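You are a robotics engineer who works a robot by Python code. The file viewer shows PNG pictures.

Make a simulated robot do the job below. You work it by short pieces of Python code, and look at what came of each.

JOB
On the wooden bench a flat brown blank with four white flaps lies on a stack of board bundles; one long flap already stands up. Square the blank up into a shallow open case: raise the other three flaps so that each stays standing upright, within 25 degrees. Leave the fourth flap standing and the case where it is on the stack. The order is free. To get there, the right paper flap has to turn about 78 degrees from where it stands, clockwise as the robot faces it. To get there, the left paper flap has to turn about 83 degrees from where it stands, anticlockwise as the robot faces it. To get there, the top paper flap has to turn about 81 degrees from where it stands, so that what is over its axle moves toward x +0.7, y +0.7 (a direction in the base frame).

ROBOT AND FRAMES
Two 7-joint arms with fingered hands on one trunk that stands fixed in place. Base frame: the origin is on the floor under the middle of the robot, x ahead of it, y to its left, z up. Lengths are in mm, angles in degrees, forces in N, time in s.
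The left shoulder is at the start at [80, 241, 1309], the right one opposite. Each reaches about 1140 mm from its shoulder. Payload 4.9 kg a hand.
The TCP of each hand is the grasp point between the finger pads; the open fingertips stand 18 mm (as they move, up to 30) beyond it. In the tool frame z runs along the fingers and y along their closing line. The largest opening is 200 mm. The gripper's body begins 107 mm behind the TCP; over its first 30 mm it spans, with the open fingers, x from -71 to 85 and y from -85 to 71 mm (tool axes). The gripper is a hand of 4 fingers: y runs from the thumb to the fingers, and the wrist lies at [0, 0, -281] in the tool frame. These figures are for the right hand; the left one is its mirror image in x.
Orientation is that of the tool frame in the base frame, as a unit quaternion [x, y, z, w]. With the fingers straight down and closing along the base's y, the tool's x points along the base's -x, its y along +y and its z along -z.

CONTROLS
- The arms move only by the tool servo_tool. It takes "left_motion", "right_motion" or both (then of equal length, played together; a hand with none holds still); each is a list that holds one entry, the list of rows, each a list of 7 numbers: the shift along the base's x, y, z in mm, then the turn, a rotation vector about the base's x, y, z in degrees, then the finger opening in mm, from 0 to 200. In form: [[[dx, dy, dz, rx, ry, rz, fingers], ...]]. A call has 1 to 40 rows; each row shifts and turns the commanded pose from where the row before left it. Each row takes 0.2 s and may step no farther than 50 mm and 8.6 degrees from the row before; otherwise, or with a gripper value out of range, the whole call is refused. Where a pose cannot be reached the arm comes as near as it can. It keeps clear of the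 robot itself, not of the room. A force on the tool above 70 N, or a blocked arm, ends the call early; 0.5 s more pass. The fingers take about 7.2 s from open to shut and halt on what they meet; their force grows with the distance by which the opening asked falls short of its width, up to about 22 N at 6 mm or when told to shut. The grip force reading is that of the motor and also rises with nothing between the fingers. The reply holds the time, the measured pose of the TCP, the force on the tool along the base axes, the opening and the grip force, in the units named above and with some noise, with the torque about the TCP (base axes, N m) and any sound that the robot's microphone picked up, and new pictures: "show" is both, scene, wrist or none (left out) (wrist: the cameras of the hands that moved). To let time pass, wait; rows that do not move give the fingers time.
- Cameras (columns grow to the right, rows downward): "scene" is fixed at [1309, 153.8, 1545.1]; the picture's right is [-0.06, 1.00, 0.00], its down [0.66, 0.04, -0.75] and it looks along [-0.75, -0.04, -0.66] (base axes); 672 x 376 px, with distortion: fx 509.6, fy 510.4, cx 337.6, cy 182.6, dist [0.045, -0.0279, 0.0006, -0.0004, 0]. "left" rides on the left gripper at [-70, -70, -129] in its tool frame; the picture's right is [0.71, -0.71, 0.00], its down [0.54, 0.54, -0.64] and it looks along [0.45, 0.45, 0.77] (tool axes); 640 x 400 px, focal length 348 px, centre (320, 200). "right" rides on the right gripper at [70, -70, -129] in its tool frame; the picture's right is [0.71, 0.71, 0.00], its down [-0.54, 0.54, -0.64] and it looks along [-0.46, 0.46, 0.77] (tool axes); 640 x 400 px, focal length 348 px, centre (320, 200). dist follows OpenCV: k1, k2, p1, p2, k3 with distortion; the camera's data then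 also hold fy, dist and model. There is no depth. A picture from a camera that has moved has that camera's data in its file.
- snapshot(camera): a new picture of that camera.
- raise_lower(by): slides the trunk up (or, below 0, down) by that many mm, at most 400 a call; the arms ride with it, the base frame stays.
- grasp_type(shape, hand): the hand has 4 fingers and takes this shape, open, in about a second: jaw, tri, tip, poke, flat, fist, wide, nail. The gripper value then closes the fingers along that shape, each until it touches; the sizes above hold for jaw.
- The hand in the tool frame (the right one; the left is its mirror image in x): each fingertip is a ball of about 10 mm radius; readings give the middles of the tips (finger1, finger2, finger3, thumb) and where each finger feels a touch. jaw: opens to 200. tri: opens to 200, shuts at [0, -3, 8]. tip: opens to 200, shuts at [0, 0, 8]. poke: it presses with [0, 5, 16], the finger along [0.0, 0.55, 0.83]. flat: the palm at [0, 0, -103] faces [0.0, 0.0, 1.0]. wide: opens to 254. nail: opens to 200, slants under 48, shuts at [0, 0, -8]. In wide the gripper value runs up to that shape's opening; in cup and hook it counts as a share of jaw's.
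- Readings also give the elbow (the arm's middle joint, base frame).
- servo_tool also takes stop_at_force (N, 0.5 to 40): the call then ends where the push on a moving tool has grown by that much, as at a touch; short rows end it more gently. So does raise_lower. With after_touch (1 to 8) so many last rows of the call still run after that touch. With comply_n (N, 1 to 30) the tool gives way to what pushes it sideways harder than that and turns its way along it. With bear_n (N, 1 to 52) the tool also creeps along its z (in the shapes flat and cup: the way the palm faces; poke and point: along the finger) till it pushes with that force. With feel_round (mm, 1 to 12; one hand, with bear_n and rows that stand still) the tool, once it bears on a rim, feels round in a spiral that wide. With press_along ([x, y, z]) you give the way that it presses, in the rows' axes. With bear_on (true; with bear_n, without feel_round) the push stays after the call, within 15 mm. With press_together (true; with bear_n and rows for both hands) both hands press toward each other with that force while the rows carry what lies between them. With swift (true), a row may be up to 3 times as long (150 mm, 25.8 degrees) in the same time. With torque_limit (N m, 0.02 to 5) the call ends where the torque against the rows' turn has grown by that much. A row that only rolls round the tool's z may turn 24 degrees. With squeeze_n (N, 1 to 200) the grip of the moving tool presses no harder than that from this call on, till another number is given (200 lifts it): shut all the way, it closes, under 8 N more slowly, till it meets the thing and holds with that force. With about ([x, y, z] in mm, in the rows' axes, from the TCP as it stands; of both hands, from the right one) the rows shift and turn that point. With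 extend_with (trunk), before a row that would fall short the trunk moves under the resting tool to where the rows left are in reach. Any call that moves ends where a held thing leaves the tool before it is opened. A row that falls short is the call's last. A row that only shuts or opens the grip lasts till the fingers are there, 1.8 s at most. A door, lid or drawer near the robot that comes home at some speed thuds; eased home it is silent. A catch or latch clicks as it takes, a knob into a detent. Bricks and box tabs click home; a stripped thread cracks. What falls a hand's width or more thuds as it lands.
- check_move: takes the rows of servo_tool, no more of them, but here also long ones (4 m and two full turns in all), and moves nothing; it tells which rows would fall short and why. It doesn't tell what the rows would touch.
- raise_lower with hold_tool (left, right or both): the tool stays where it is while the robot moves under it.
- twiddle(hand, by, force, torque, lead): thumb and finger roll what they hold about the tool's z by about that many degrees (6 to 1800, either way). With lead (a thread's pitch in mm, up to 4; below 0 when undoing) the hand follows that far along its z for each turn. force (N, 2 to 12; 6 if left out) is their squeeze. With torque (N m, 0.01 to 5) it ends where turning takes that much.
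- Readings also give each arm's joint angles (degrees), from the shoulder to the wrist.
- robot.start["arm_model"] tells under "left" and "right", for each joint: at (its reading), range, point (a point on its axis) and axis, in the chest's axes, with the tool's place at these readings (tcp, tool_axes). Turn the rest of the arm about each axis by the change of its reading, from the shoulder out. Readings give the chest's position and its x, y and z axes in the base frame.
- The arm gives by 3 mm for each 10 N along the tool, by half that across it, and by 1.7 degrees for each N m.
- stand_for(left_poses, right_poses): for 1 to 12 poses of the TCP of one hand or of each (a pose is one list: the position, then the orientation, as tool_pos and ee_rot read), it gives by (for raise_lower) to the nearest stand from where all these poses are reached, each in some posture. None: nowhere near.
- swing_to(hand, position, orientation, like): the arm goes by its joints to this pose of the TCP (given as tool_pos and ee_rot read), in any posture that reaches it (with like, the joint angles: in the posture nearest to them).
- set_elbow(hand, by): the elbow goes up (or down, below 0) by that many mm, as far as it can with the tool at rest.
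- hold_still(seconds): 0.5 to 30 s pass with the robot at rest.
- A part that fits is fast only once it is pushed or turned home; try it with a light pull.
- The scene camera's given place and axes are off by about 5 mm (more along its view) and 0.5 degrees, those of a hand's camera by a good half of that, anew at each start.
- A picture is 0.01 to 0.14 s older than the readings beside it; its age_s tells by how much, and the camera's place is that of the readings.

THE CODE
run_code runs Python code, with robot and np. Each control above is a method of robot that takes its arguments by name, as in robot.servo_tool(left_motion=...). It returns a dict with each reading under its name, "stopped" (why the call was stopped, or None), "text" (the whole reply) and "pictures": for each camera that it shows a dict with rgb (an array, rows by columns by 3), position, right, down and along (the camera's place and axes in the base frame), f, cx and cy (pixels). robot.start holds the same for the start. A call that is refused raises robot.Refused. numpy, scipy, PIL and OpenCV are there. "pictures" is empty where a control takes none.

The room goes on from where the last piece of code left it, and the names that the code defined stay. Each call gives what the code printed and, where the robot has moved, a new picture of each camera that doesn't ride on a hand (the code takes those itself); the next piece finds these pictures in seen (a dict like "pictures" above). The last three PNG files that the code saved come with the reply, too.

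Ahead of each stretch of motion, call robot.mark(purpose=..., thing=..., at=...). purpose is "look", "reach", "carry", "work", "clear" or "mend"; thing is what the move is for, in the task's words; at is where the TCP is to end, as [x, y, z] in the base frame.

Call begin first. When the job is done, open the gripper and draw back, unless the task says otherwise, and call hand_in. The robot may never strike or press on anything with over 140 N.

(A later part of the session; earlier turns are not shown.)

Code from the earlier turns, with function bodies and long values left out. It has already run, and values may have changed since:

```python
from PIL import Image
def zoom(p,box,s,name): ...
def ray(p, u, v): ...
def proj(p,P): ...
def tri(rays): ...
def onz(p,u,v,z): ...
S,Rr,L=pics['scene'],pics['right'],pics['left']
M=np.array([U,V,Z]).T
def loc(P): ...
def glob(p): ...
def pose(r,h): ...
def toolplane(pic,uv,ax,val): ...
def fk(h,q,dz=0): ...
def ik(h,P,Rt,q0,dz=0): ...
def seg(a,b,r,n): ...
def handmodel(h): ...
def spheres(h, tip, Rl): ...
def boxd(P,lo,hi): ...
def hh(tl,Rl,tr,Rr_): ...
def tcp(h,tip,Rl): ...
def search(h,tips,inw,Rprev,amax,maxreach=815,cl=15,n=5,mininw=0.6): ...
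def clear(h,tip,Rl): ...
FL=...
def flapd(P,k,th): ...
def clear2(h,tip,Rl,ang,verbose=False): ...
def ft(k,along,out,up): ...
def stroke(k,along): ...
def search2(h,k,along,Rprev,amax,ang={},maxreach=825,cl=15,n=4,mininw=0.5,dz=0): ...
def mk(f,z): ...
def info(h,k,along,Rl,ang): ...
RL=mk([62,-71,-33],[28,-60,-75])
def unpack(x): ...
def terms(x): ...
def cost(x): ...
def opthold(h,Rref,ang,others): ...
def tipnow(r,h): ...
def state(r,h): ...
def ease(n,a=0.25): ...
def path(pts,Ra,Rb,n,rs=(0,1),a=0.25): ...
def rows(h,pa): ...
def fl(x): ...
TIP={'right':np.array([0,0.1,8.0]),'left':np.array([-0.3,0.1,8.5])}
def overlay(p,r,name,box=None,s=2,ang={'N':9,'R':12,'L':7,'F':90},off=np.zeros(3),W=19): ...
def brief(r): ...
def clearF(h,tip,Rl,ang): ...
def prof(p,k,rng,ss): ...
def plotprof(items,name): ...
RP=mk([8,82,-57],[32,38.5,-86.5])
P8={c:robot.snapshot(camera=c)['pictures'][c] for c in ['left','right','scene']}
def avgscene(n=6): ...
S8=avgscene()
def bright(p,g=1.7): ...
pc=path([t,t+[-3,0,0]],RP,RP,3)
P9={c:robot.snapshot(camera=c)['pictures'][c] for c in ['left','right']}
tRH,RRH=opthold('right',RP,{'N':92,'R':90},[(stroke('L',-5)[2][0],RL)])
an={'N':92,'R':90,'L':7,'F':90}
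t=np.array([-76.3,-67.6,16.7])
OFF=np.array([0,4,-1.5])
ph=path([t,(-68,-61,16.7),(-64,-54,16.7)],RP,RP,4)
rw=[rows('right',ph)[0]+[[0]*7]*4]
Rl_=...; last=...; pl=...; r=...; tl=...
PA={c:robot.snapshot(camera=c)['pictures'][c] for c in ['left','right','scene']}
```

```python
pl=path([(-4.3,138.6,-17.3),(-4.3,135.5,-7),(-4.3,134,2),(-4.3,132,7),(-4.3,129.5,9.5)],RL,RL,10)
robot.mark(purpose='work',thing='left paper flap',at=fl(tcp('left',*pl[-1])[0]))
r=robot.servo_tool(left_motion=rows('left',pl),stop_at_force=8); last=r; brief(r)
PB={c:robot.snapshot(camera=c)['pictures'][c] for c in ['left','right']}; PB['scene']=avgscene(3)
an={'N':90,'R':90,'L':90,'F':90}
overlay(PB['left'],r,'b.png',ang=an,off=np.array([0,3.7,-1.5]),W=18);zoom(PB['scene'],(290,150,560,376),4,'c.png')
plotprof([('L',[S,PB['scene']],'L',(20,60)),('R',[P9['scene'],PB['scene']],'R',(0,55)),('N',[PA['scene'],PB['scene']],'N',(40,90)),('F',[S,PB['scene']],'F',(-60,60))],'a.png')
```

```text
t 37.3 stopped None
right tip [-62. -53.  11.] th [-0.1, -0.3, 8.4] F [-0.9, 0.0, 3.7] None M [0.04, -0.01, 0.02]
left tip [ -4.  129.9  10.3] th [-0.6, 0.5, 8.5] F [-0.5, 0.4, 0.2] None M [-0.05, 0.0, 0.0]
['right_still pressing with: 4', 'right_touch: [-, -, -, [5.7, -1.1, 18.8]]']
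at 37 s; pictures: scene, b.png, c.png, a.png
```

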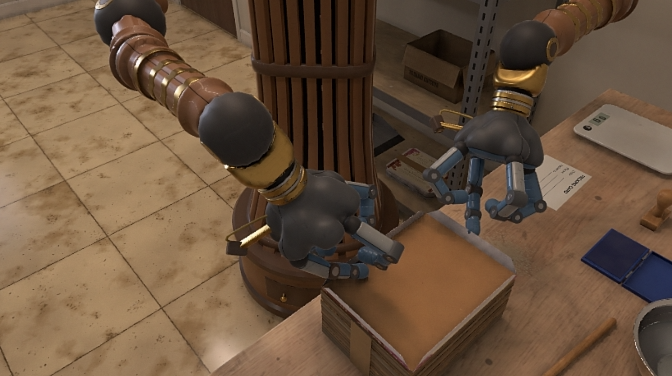

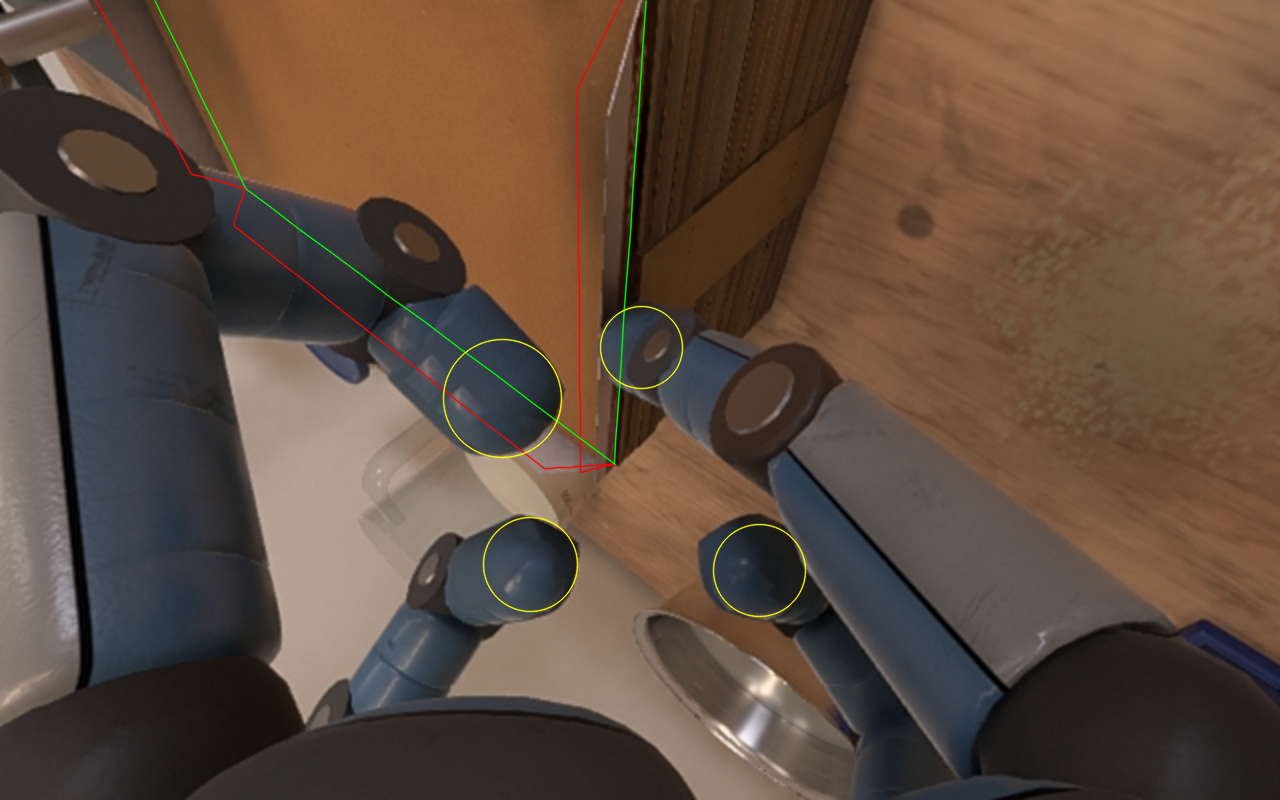

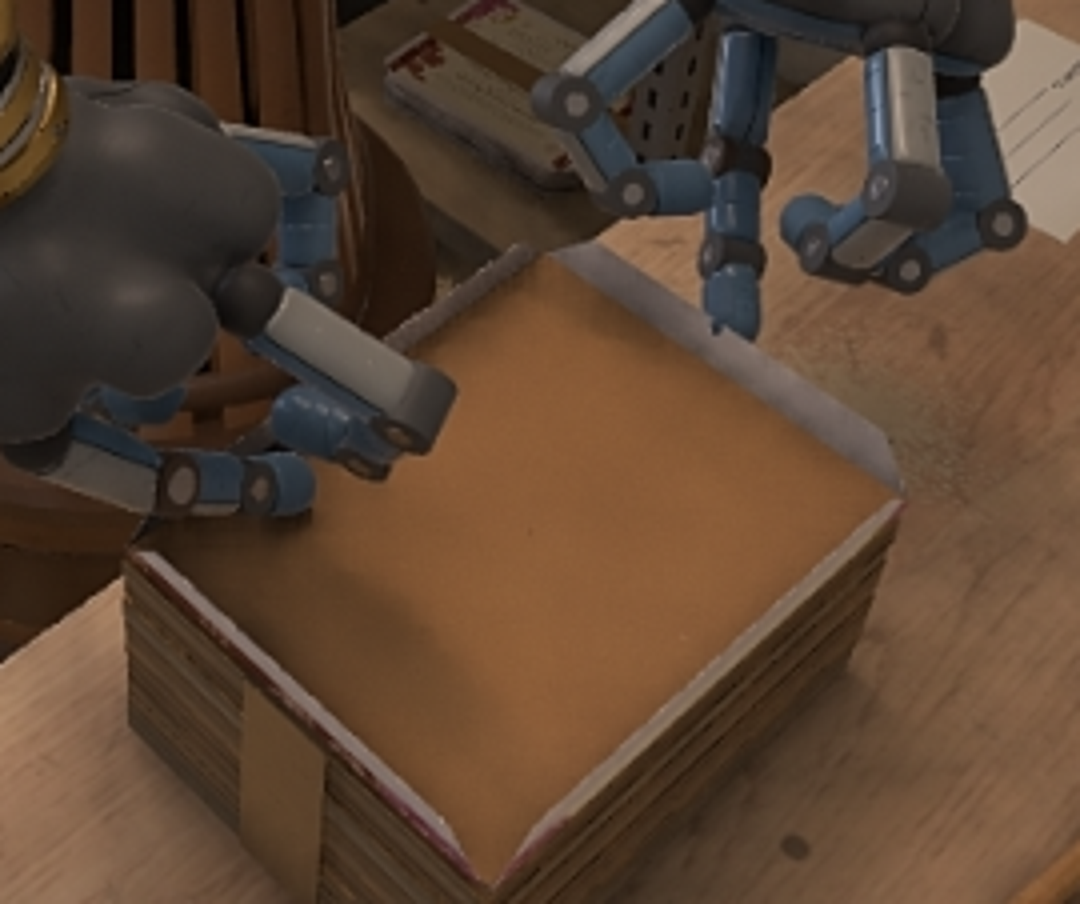

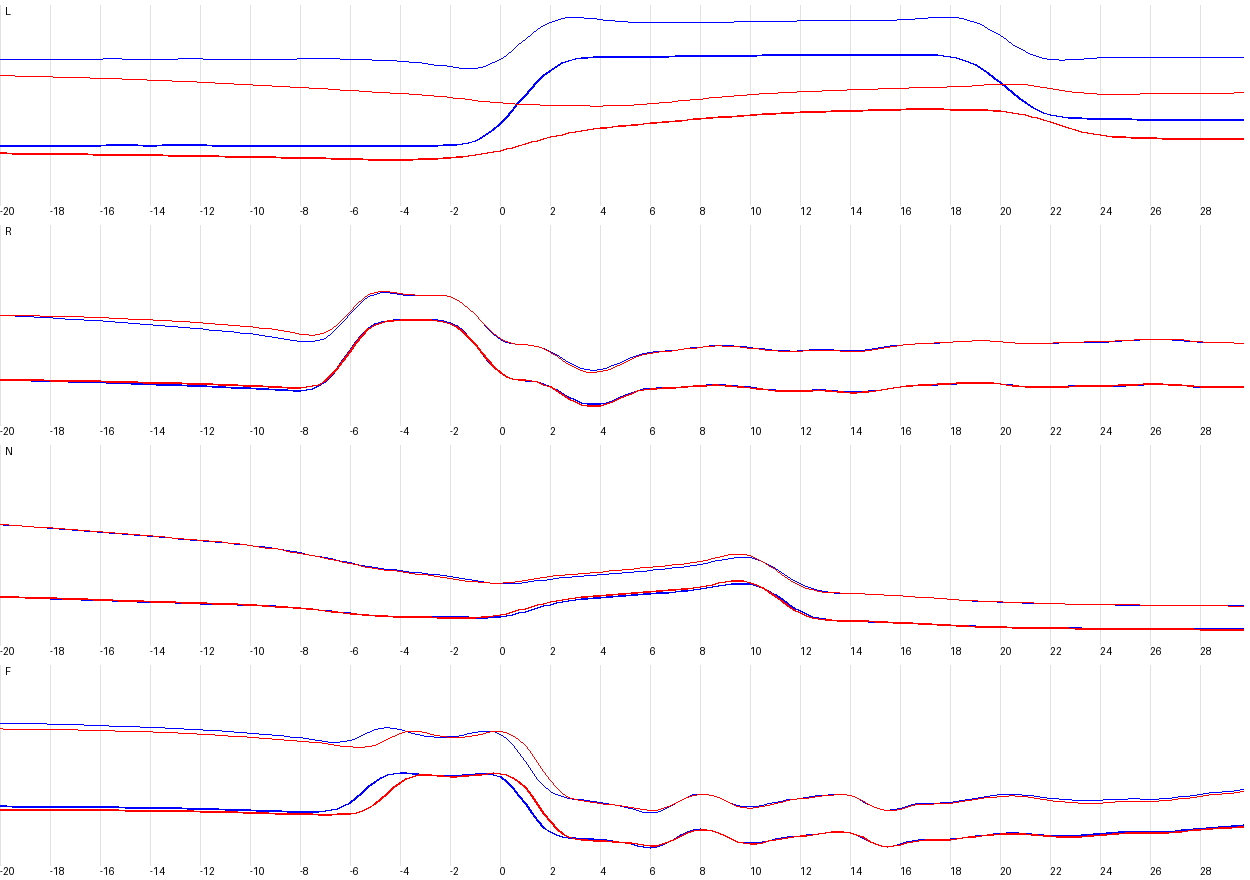

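```python
t=np.array([-4.3,129.7,10.])
pl=path([t,t+[0,-5,1.5]],RL,RL,4)
robot.mark(purpose='work',thing='left paper flap',at=fl(tcp('left',*pl[-1])[0]))
r=robot.servo_tool(left_motion=rows('left',pl),stop_at_force=8); last=r; brief(r)
PC={c:robot.snapshot(camera=c)['pictures'][c] for c in ['left','right']}; PC['scene']=avgscene(3)
overlay(PC['left'],r,'b.png',ang=an,off=np.array([0,3.7,-1.5]),W=18);zoom(PC['scene'],(290,150,560,376),4,'c.png')
plotprof([('L',[S,PC['scene']],'L',(20,60)),('R',[P9['scene'],PC['scene']],'R',(0,55)),('N',[PA['scene'],PC['scene']],'N',(40,90)),('F',[S,PC['scene']],'F',(-60,60))],'a.png')
```

```text
t 38.6 stopped None
right tip [-62.7 -52.4  11.2] th [0.2, 0.2, 8.5] F [0.6, 0.0, 4.1] None M [0.0, -0.01, -0.01]
left tip [ -4.2 125.   11.7] th [-0.6, 0.5, 8.5] F [-0.8, 0.8, -0.2] None M [-0.02, 0.0, -0.02]
['left_touch: [-, -, -, [-6.4, -0.9, 19.2]]', 'right_still pressing with: 4', 'right_touch: [-, -, -, [6.2, -0.8, 18.8]]']
at 39 s; pictures: scene, b.png, c.png, a.png
```

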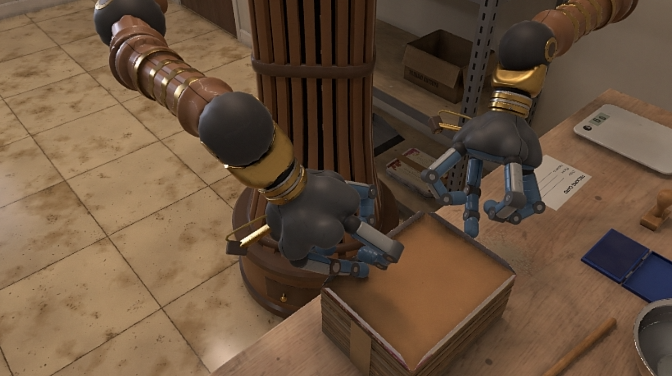

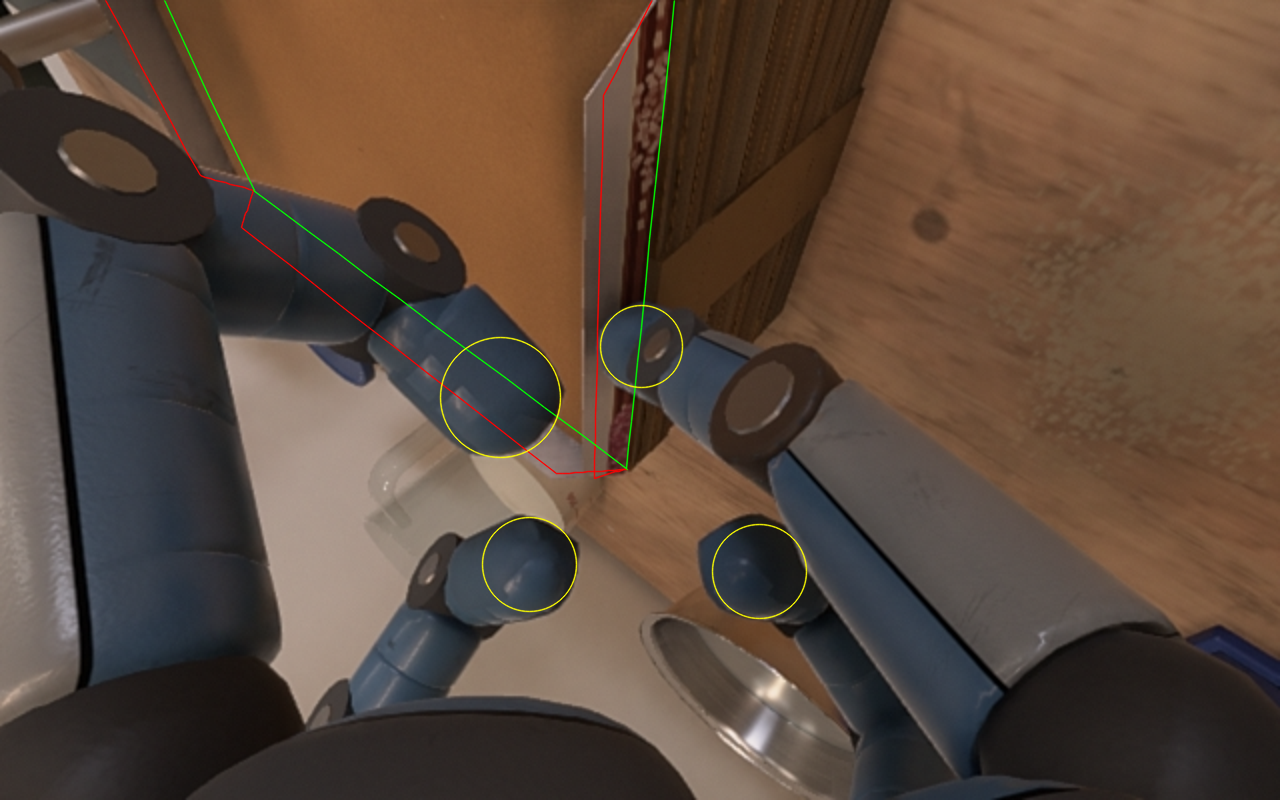

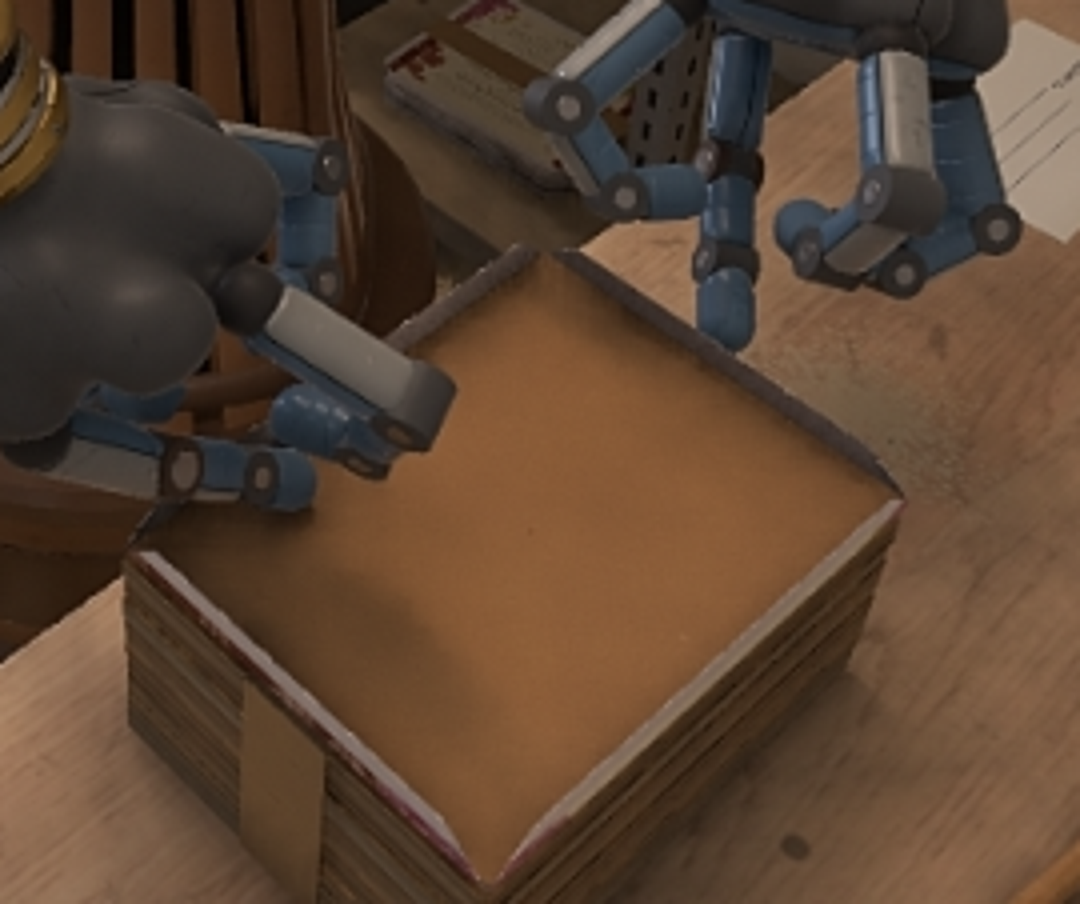

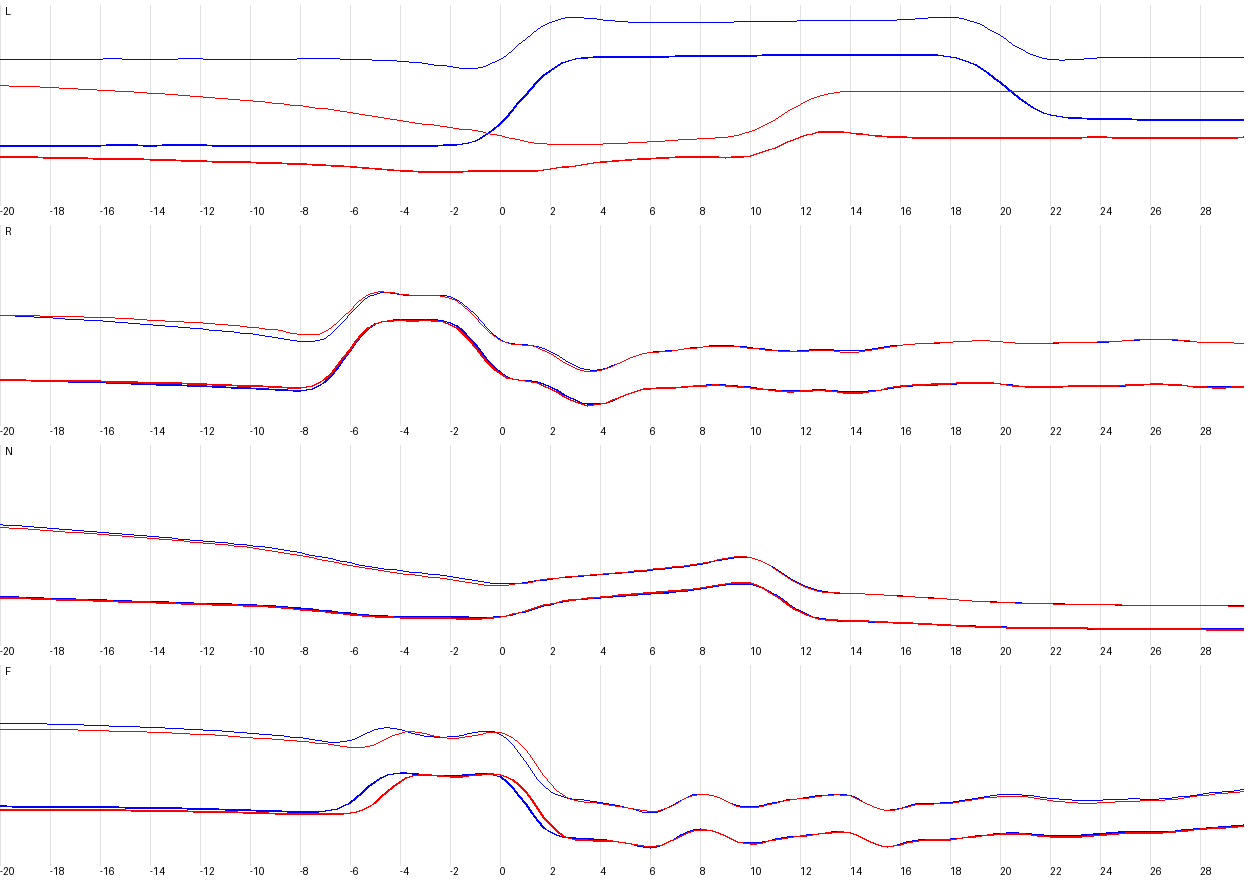

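```python
def angle_from(p,k,uv,hinge,W=18.2):
    c,o,_=FL[k]; oo,d=ray(p,*uv); oo=loc(oo)-c; d=M.T@d
    a=np.array([oo@o,oo[2]])-hinge; b=np.array([d@o,d[2]]); b/=np.linalg.norm(b)
    t=-a@b-np.sqrt((a@b)**2-a@a+W*W); q=a+b*t
    return np.degrees(np.arctan2(q[1],q[0]))
p=PC['left']; print(loc(p['position']))
for hz in [-1,-2.5,-4]:
    ho=np.mean([loc(onz(p,*uv,959.1+hz))[1] for uv in [(671/2,10/2),(650/2,230/2)]])-111.5
    print(hz,ho,[[round(angle_from(p,'L',uv,np.array([ho,hz]),W)) for uv in [(584.5/2,110/2),(583.5/2,300/2)]] for W in [17.5,18.2,19]])
tl,Rl_=state(last,'left'); tr,Rr_=state(last,'right')
pl=path([tl,tl+[-2,22,12],tl+[-35,85,105]],RL,RL,10)
pr=path([tr,tr+[1,0,40],tr+[-70,-85,125]],RP,RP,10)
print([round(clear2('right',*x,an)) for x in pr],[round(clearF('right',*x,an)) for x in pr])
print([round(clear2('left',*x,an)) for x in pl],[round(clearF('left',*x,an)) for x in pl])
print(robot.check_move(left_motion=rows('left',pl),right_motion=rows('right',pr))['text'])
```

```text
[-133.9  185.2  100.5]
-1 3.841680306695281 [[106, 108], [103, 104], [100, 101]]
-2.5 2.809013171306674 [[108, 109], [104, 105], [101, 102]]
-4 1.7763460359181096 [[109, 111], [106, 107], [102, 103]]
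[16, 20, 30, 42, 59, 77, 97, 118, 141, 157, 161] [1, 6, 14, 28, 44, 58, 73, 88, 103, 114, 118]
[25, 26, 32, 46, 62, 79, 98, 116, 135, 147, 151] [1, 5, 15, 30, 46, 62, 79, 96, 112, 122, 126]
every row is in reach
left fingertips at the last pose, as now bent (base frame): [[640.0, 345.0, 1122.0], [666.0, 385.0, 1130.0], [637.0, 410.0, 1100.0], [667.0, 367.0, 1075.0]]
right fingertips at the last pose, as now bent (base frame): [[832.0, 4.0, 1120.0], [819.0, 44.0, 1143.0], [865.0, 56.0, 1148.0], [846.0, 54.0, 1093.0]]
at 39 s; pictures: scene
```

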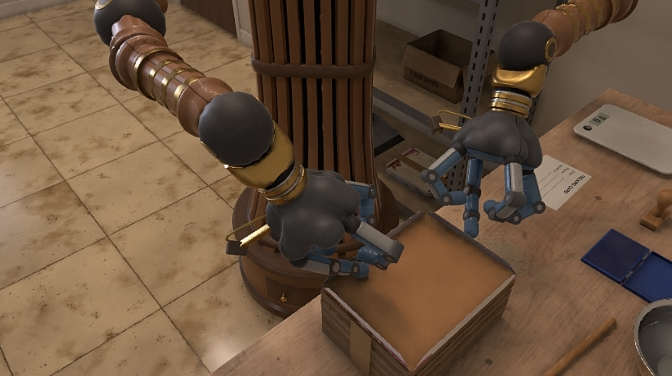

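```python
robot.mark(purpose='clear',thing='case',at=fl(tcp('left',*pl[-1])[0]))
r=robot.servo_tool(left_motion=rows('left',pl),right_motion=rows('right',pr)); last=r; brief(r)
SD=avgscene(4)
r=robot.hold_still(seconds=3); last=r
SE=avgscene(4)
PE={c:robot.snapshot(camera=c)['pictures'][c] for c in ['left','right']}
Image.fromarray(np.vstack([PE['left']['rgb'],PE['right']['rgb']])).resize((960,1200)).save('b.png')
zoom(SE,(300,190,540,376),5,'c.png')
plotprof([('L',[SD,SE],'L',(-55,55)),('R',[SD,SE],'R',(-45,55)),('N',[SD,SE],'N',(-70,80)),('F',[S,SE],'F',(-60,60))],'a.png')
```

```text
t 41.1 stopped None
right tip [-135.3 -137.1  132.3] th [0.2, 0.2, 8.5] F [0.6, -1.0, 0.3] None M [-0.03, 0.01, -0.01]
left tip [-39.8 209.9 116.7] th [-0.6, 0.5, 8.5] F [-0.2, -0.9, -0.8] None M [0.01, -0.01, 0.0]
[]
at 44 s; pictures: scene, b.png, c.png, a.png
```

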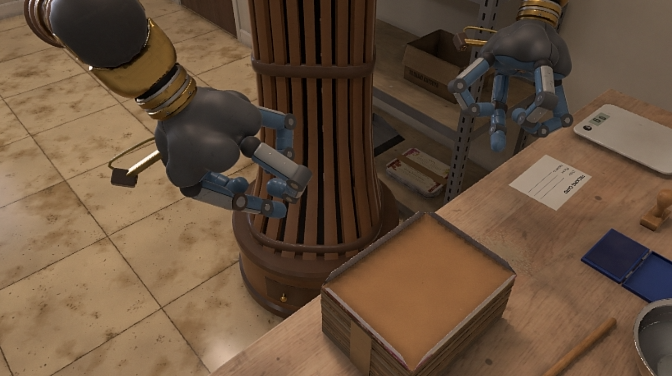

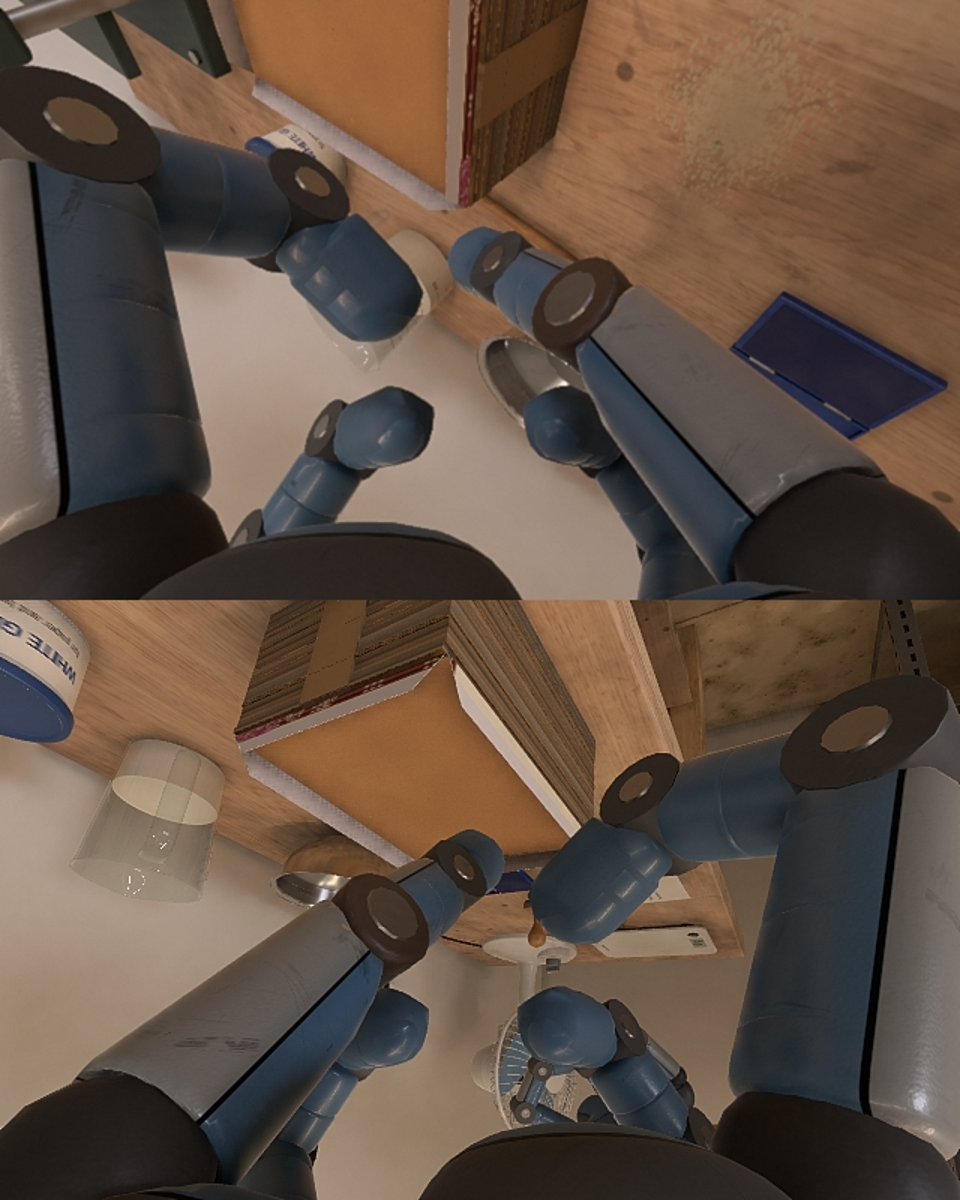

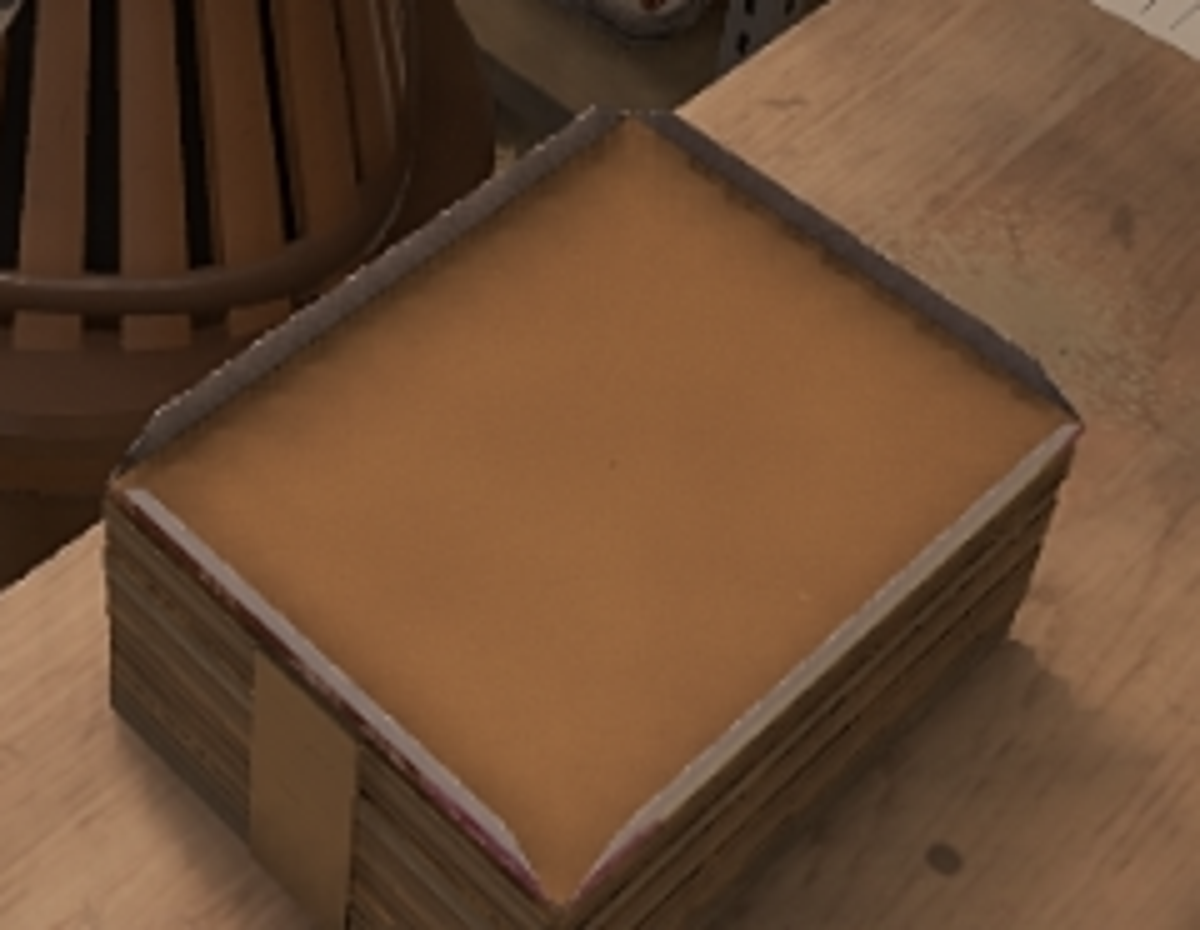

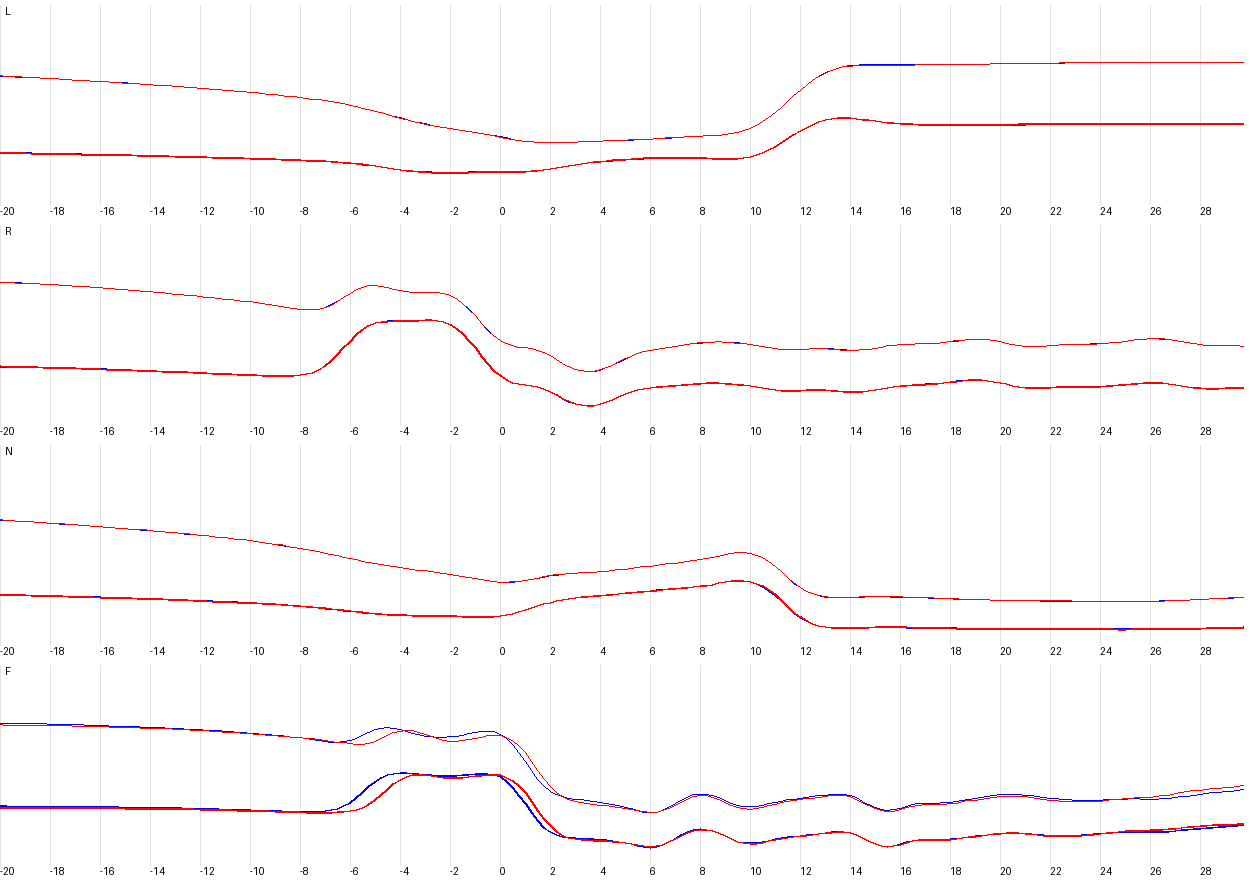

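```python
for h in TIP:
    p_,R_=pose(last,h); print(h,[loc(p_+R_.apply(v)) for v in [(110,0,8),(0,110,8),(-110,0,8),(0,-110,8)]])
robot.mark(purpose='clear',thing='case',at=fl(last['left_tool_pos']))
robot.grasp_type(shape='jaw',hand='left'); r=robot.grasp_type(shape='jaw',hand='right'); last=r; brief(r)
print(r['left_gripper_width'],r['right_gripper_width'])
SF=avgscene(3); zoom(SF,(300,190,540,376),5,'c.png')
```

```text
right [array([-232.5, -159.1,   86.6]), array([-171.9,  -38.6,  164.1]), array([ -37.7, -115.9,  179.2]), array([ -98.3, -236.3,  101.7])]
left [array([ 29.9, 287.3,  80.1]), array([ 40.1, 166.6, 177.6]), array([-109.8,  133.6,  152.5]), array([-120. ,  254.4,   55. ])]
t 46.1 stopped None
right tip [ -98.2 -234.6  101.2] th [-0.3, -108.6, 9.0] F [-0.3, 0.3, 0.5] None M [0.02, 0.01, 0.0]
left tip [-120.9  254.3   55.7] th [-0.7, -110.2, 7.3] F [-0.2, -0.4, -0.7] None M [-0.03, 0.02, 0.03]
[]
199.8 187.8
at 46 s; pictures: scene, c.png
```

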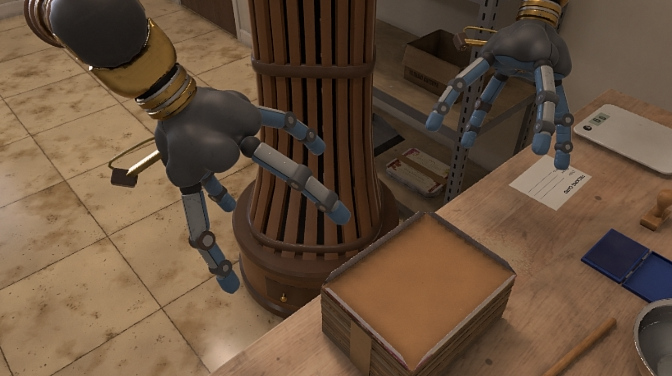

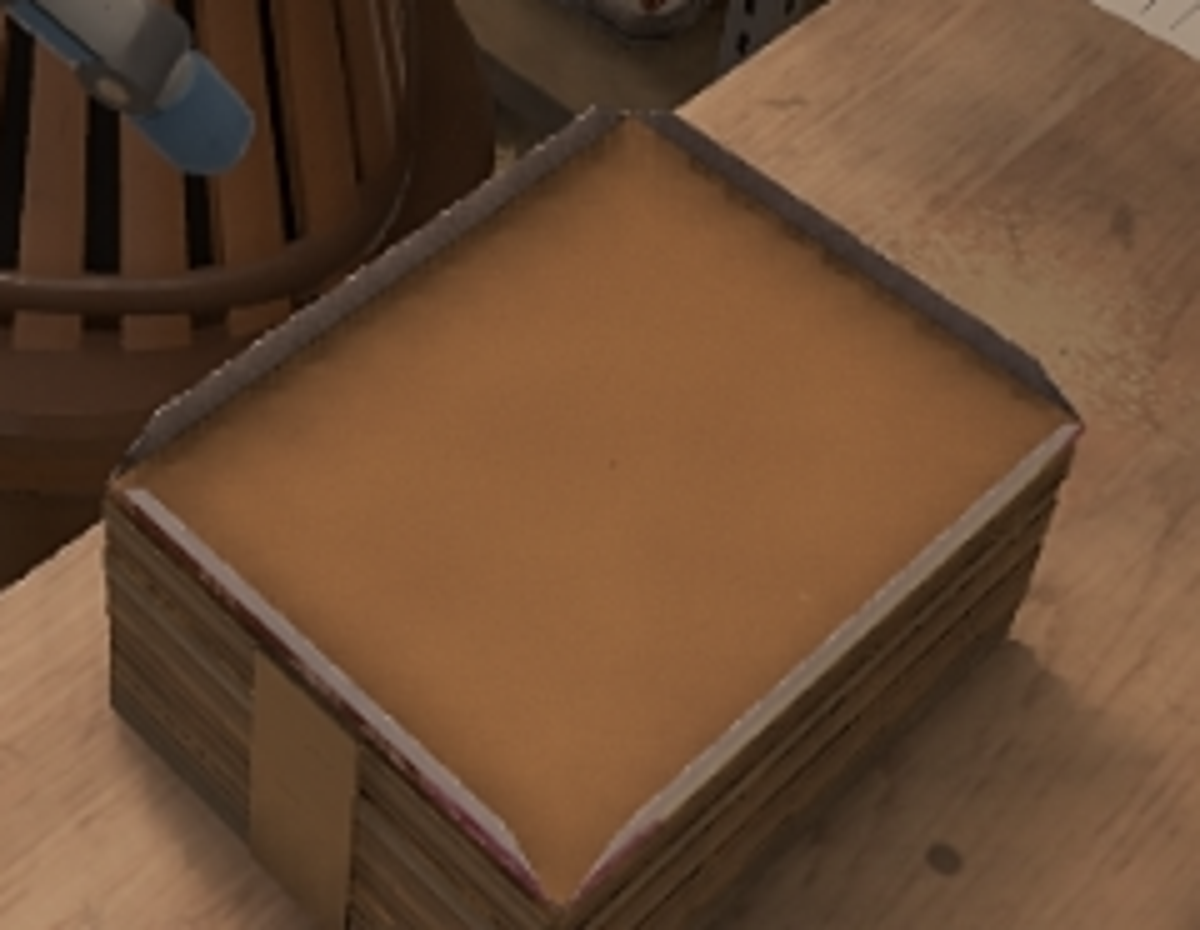

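Request:
hand_in()

```text
Handed in.
```

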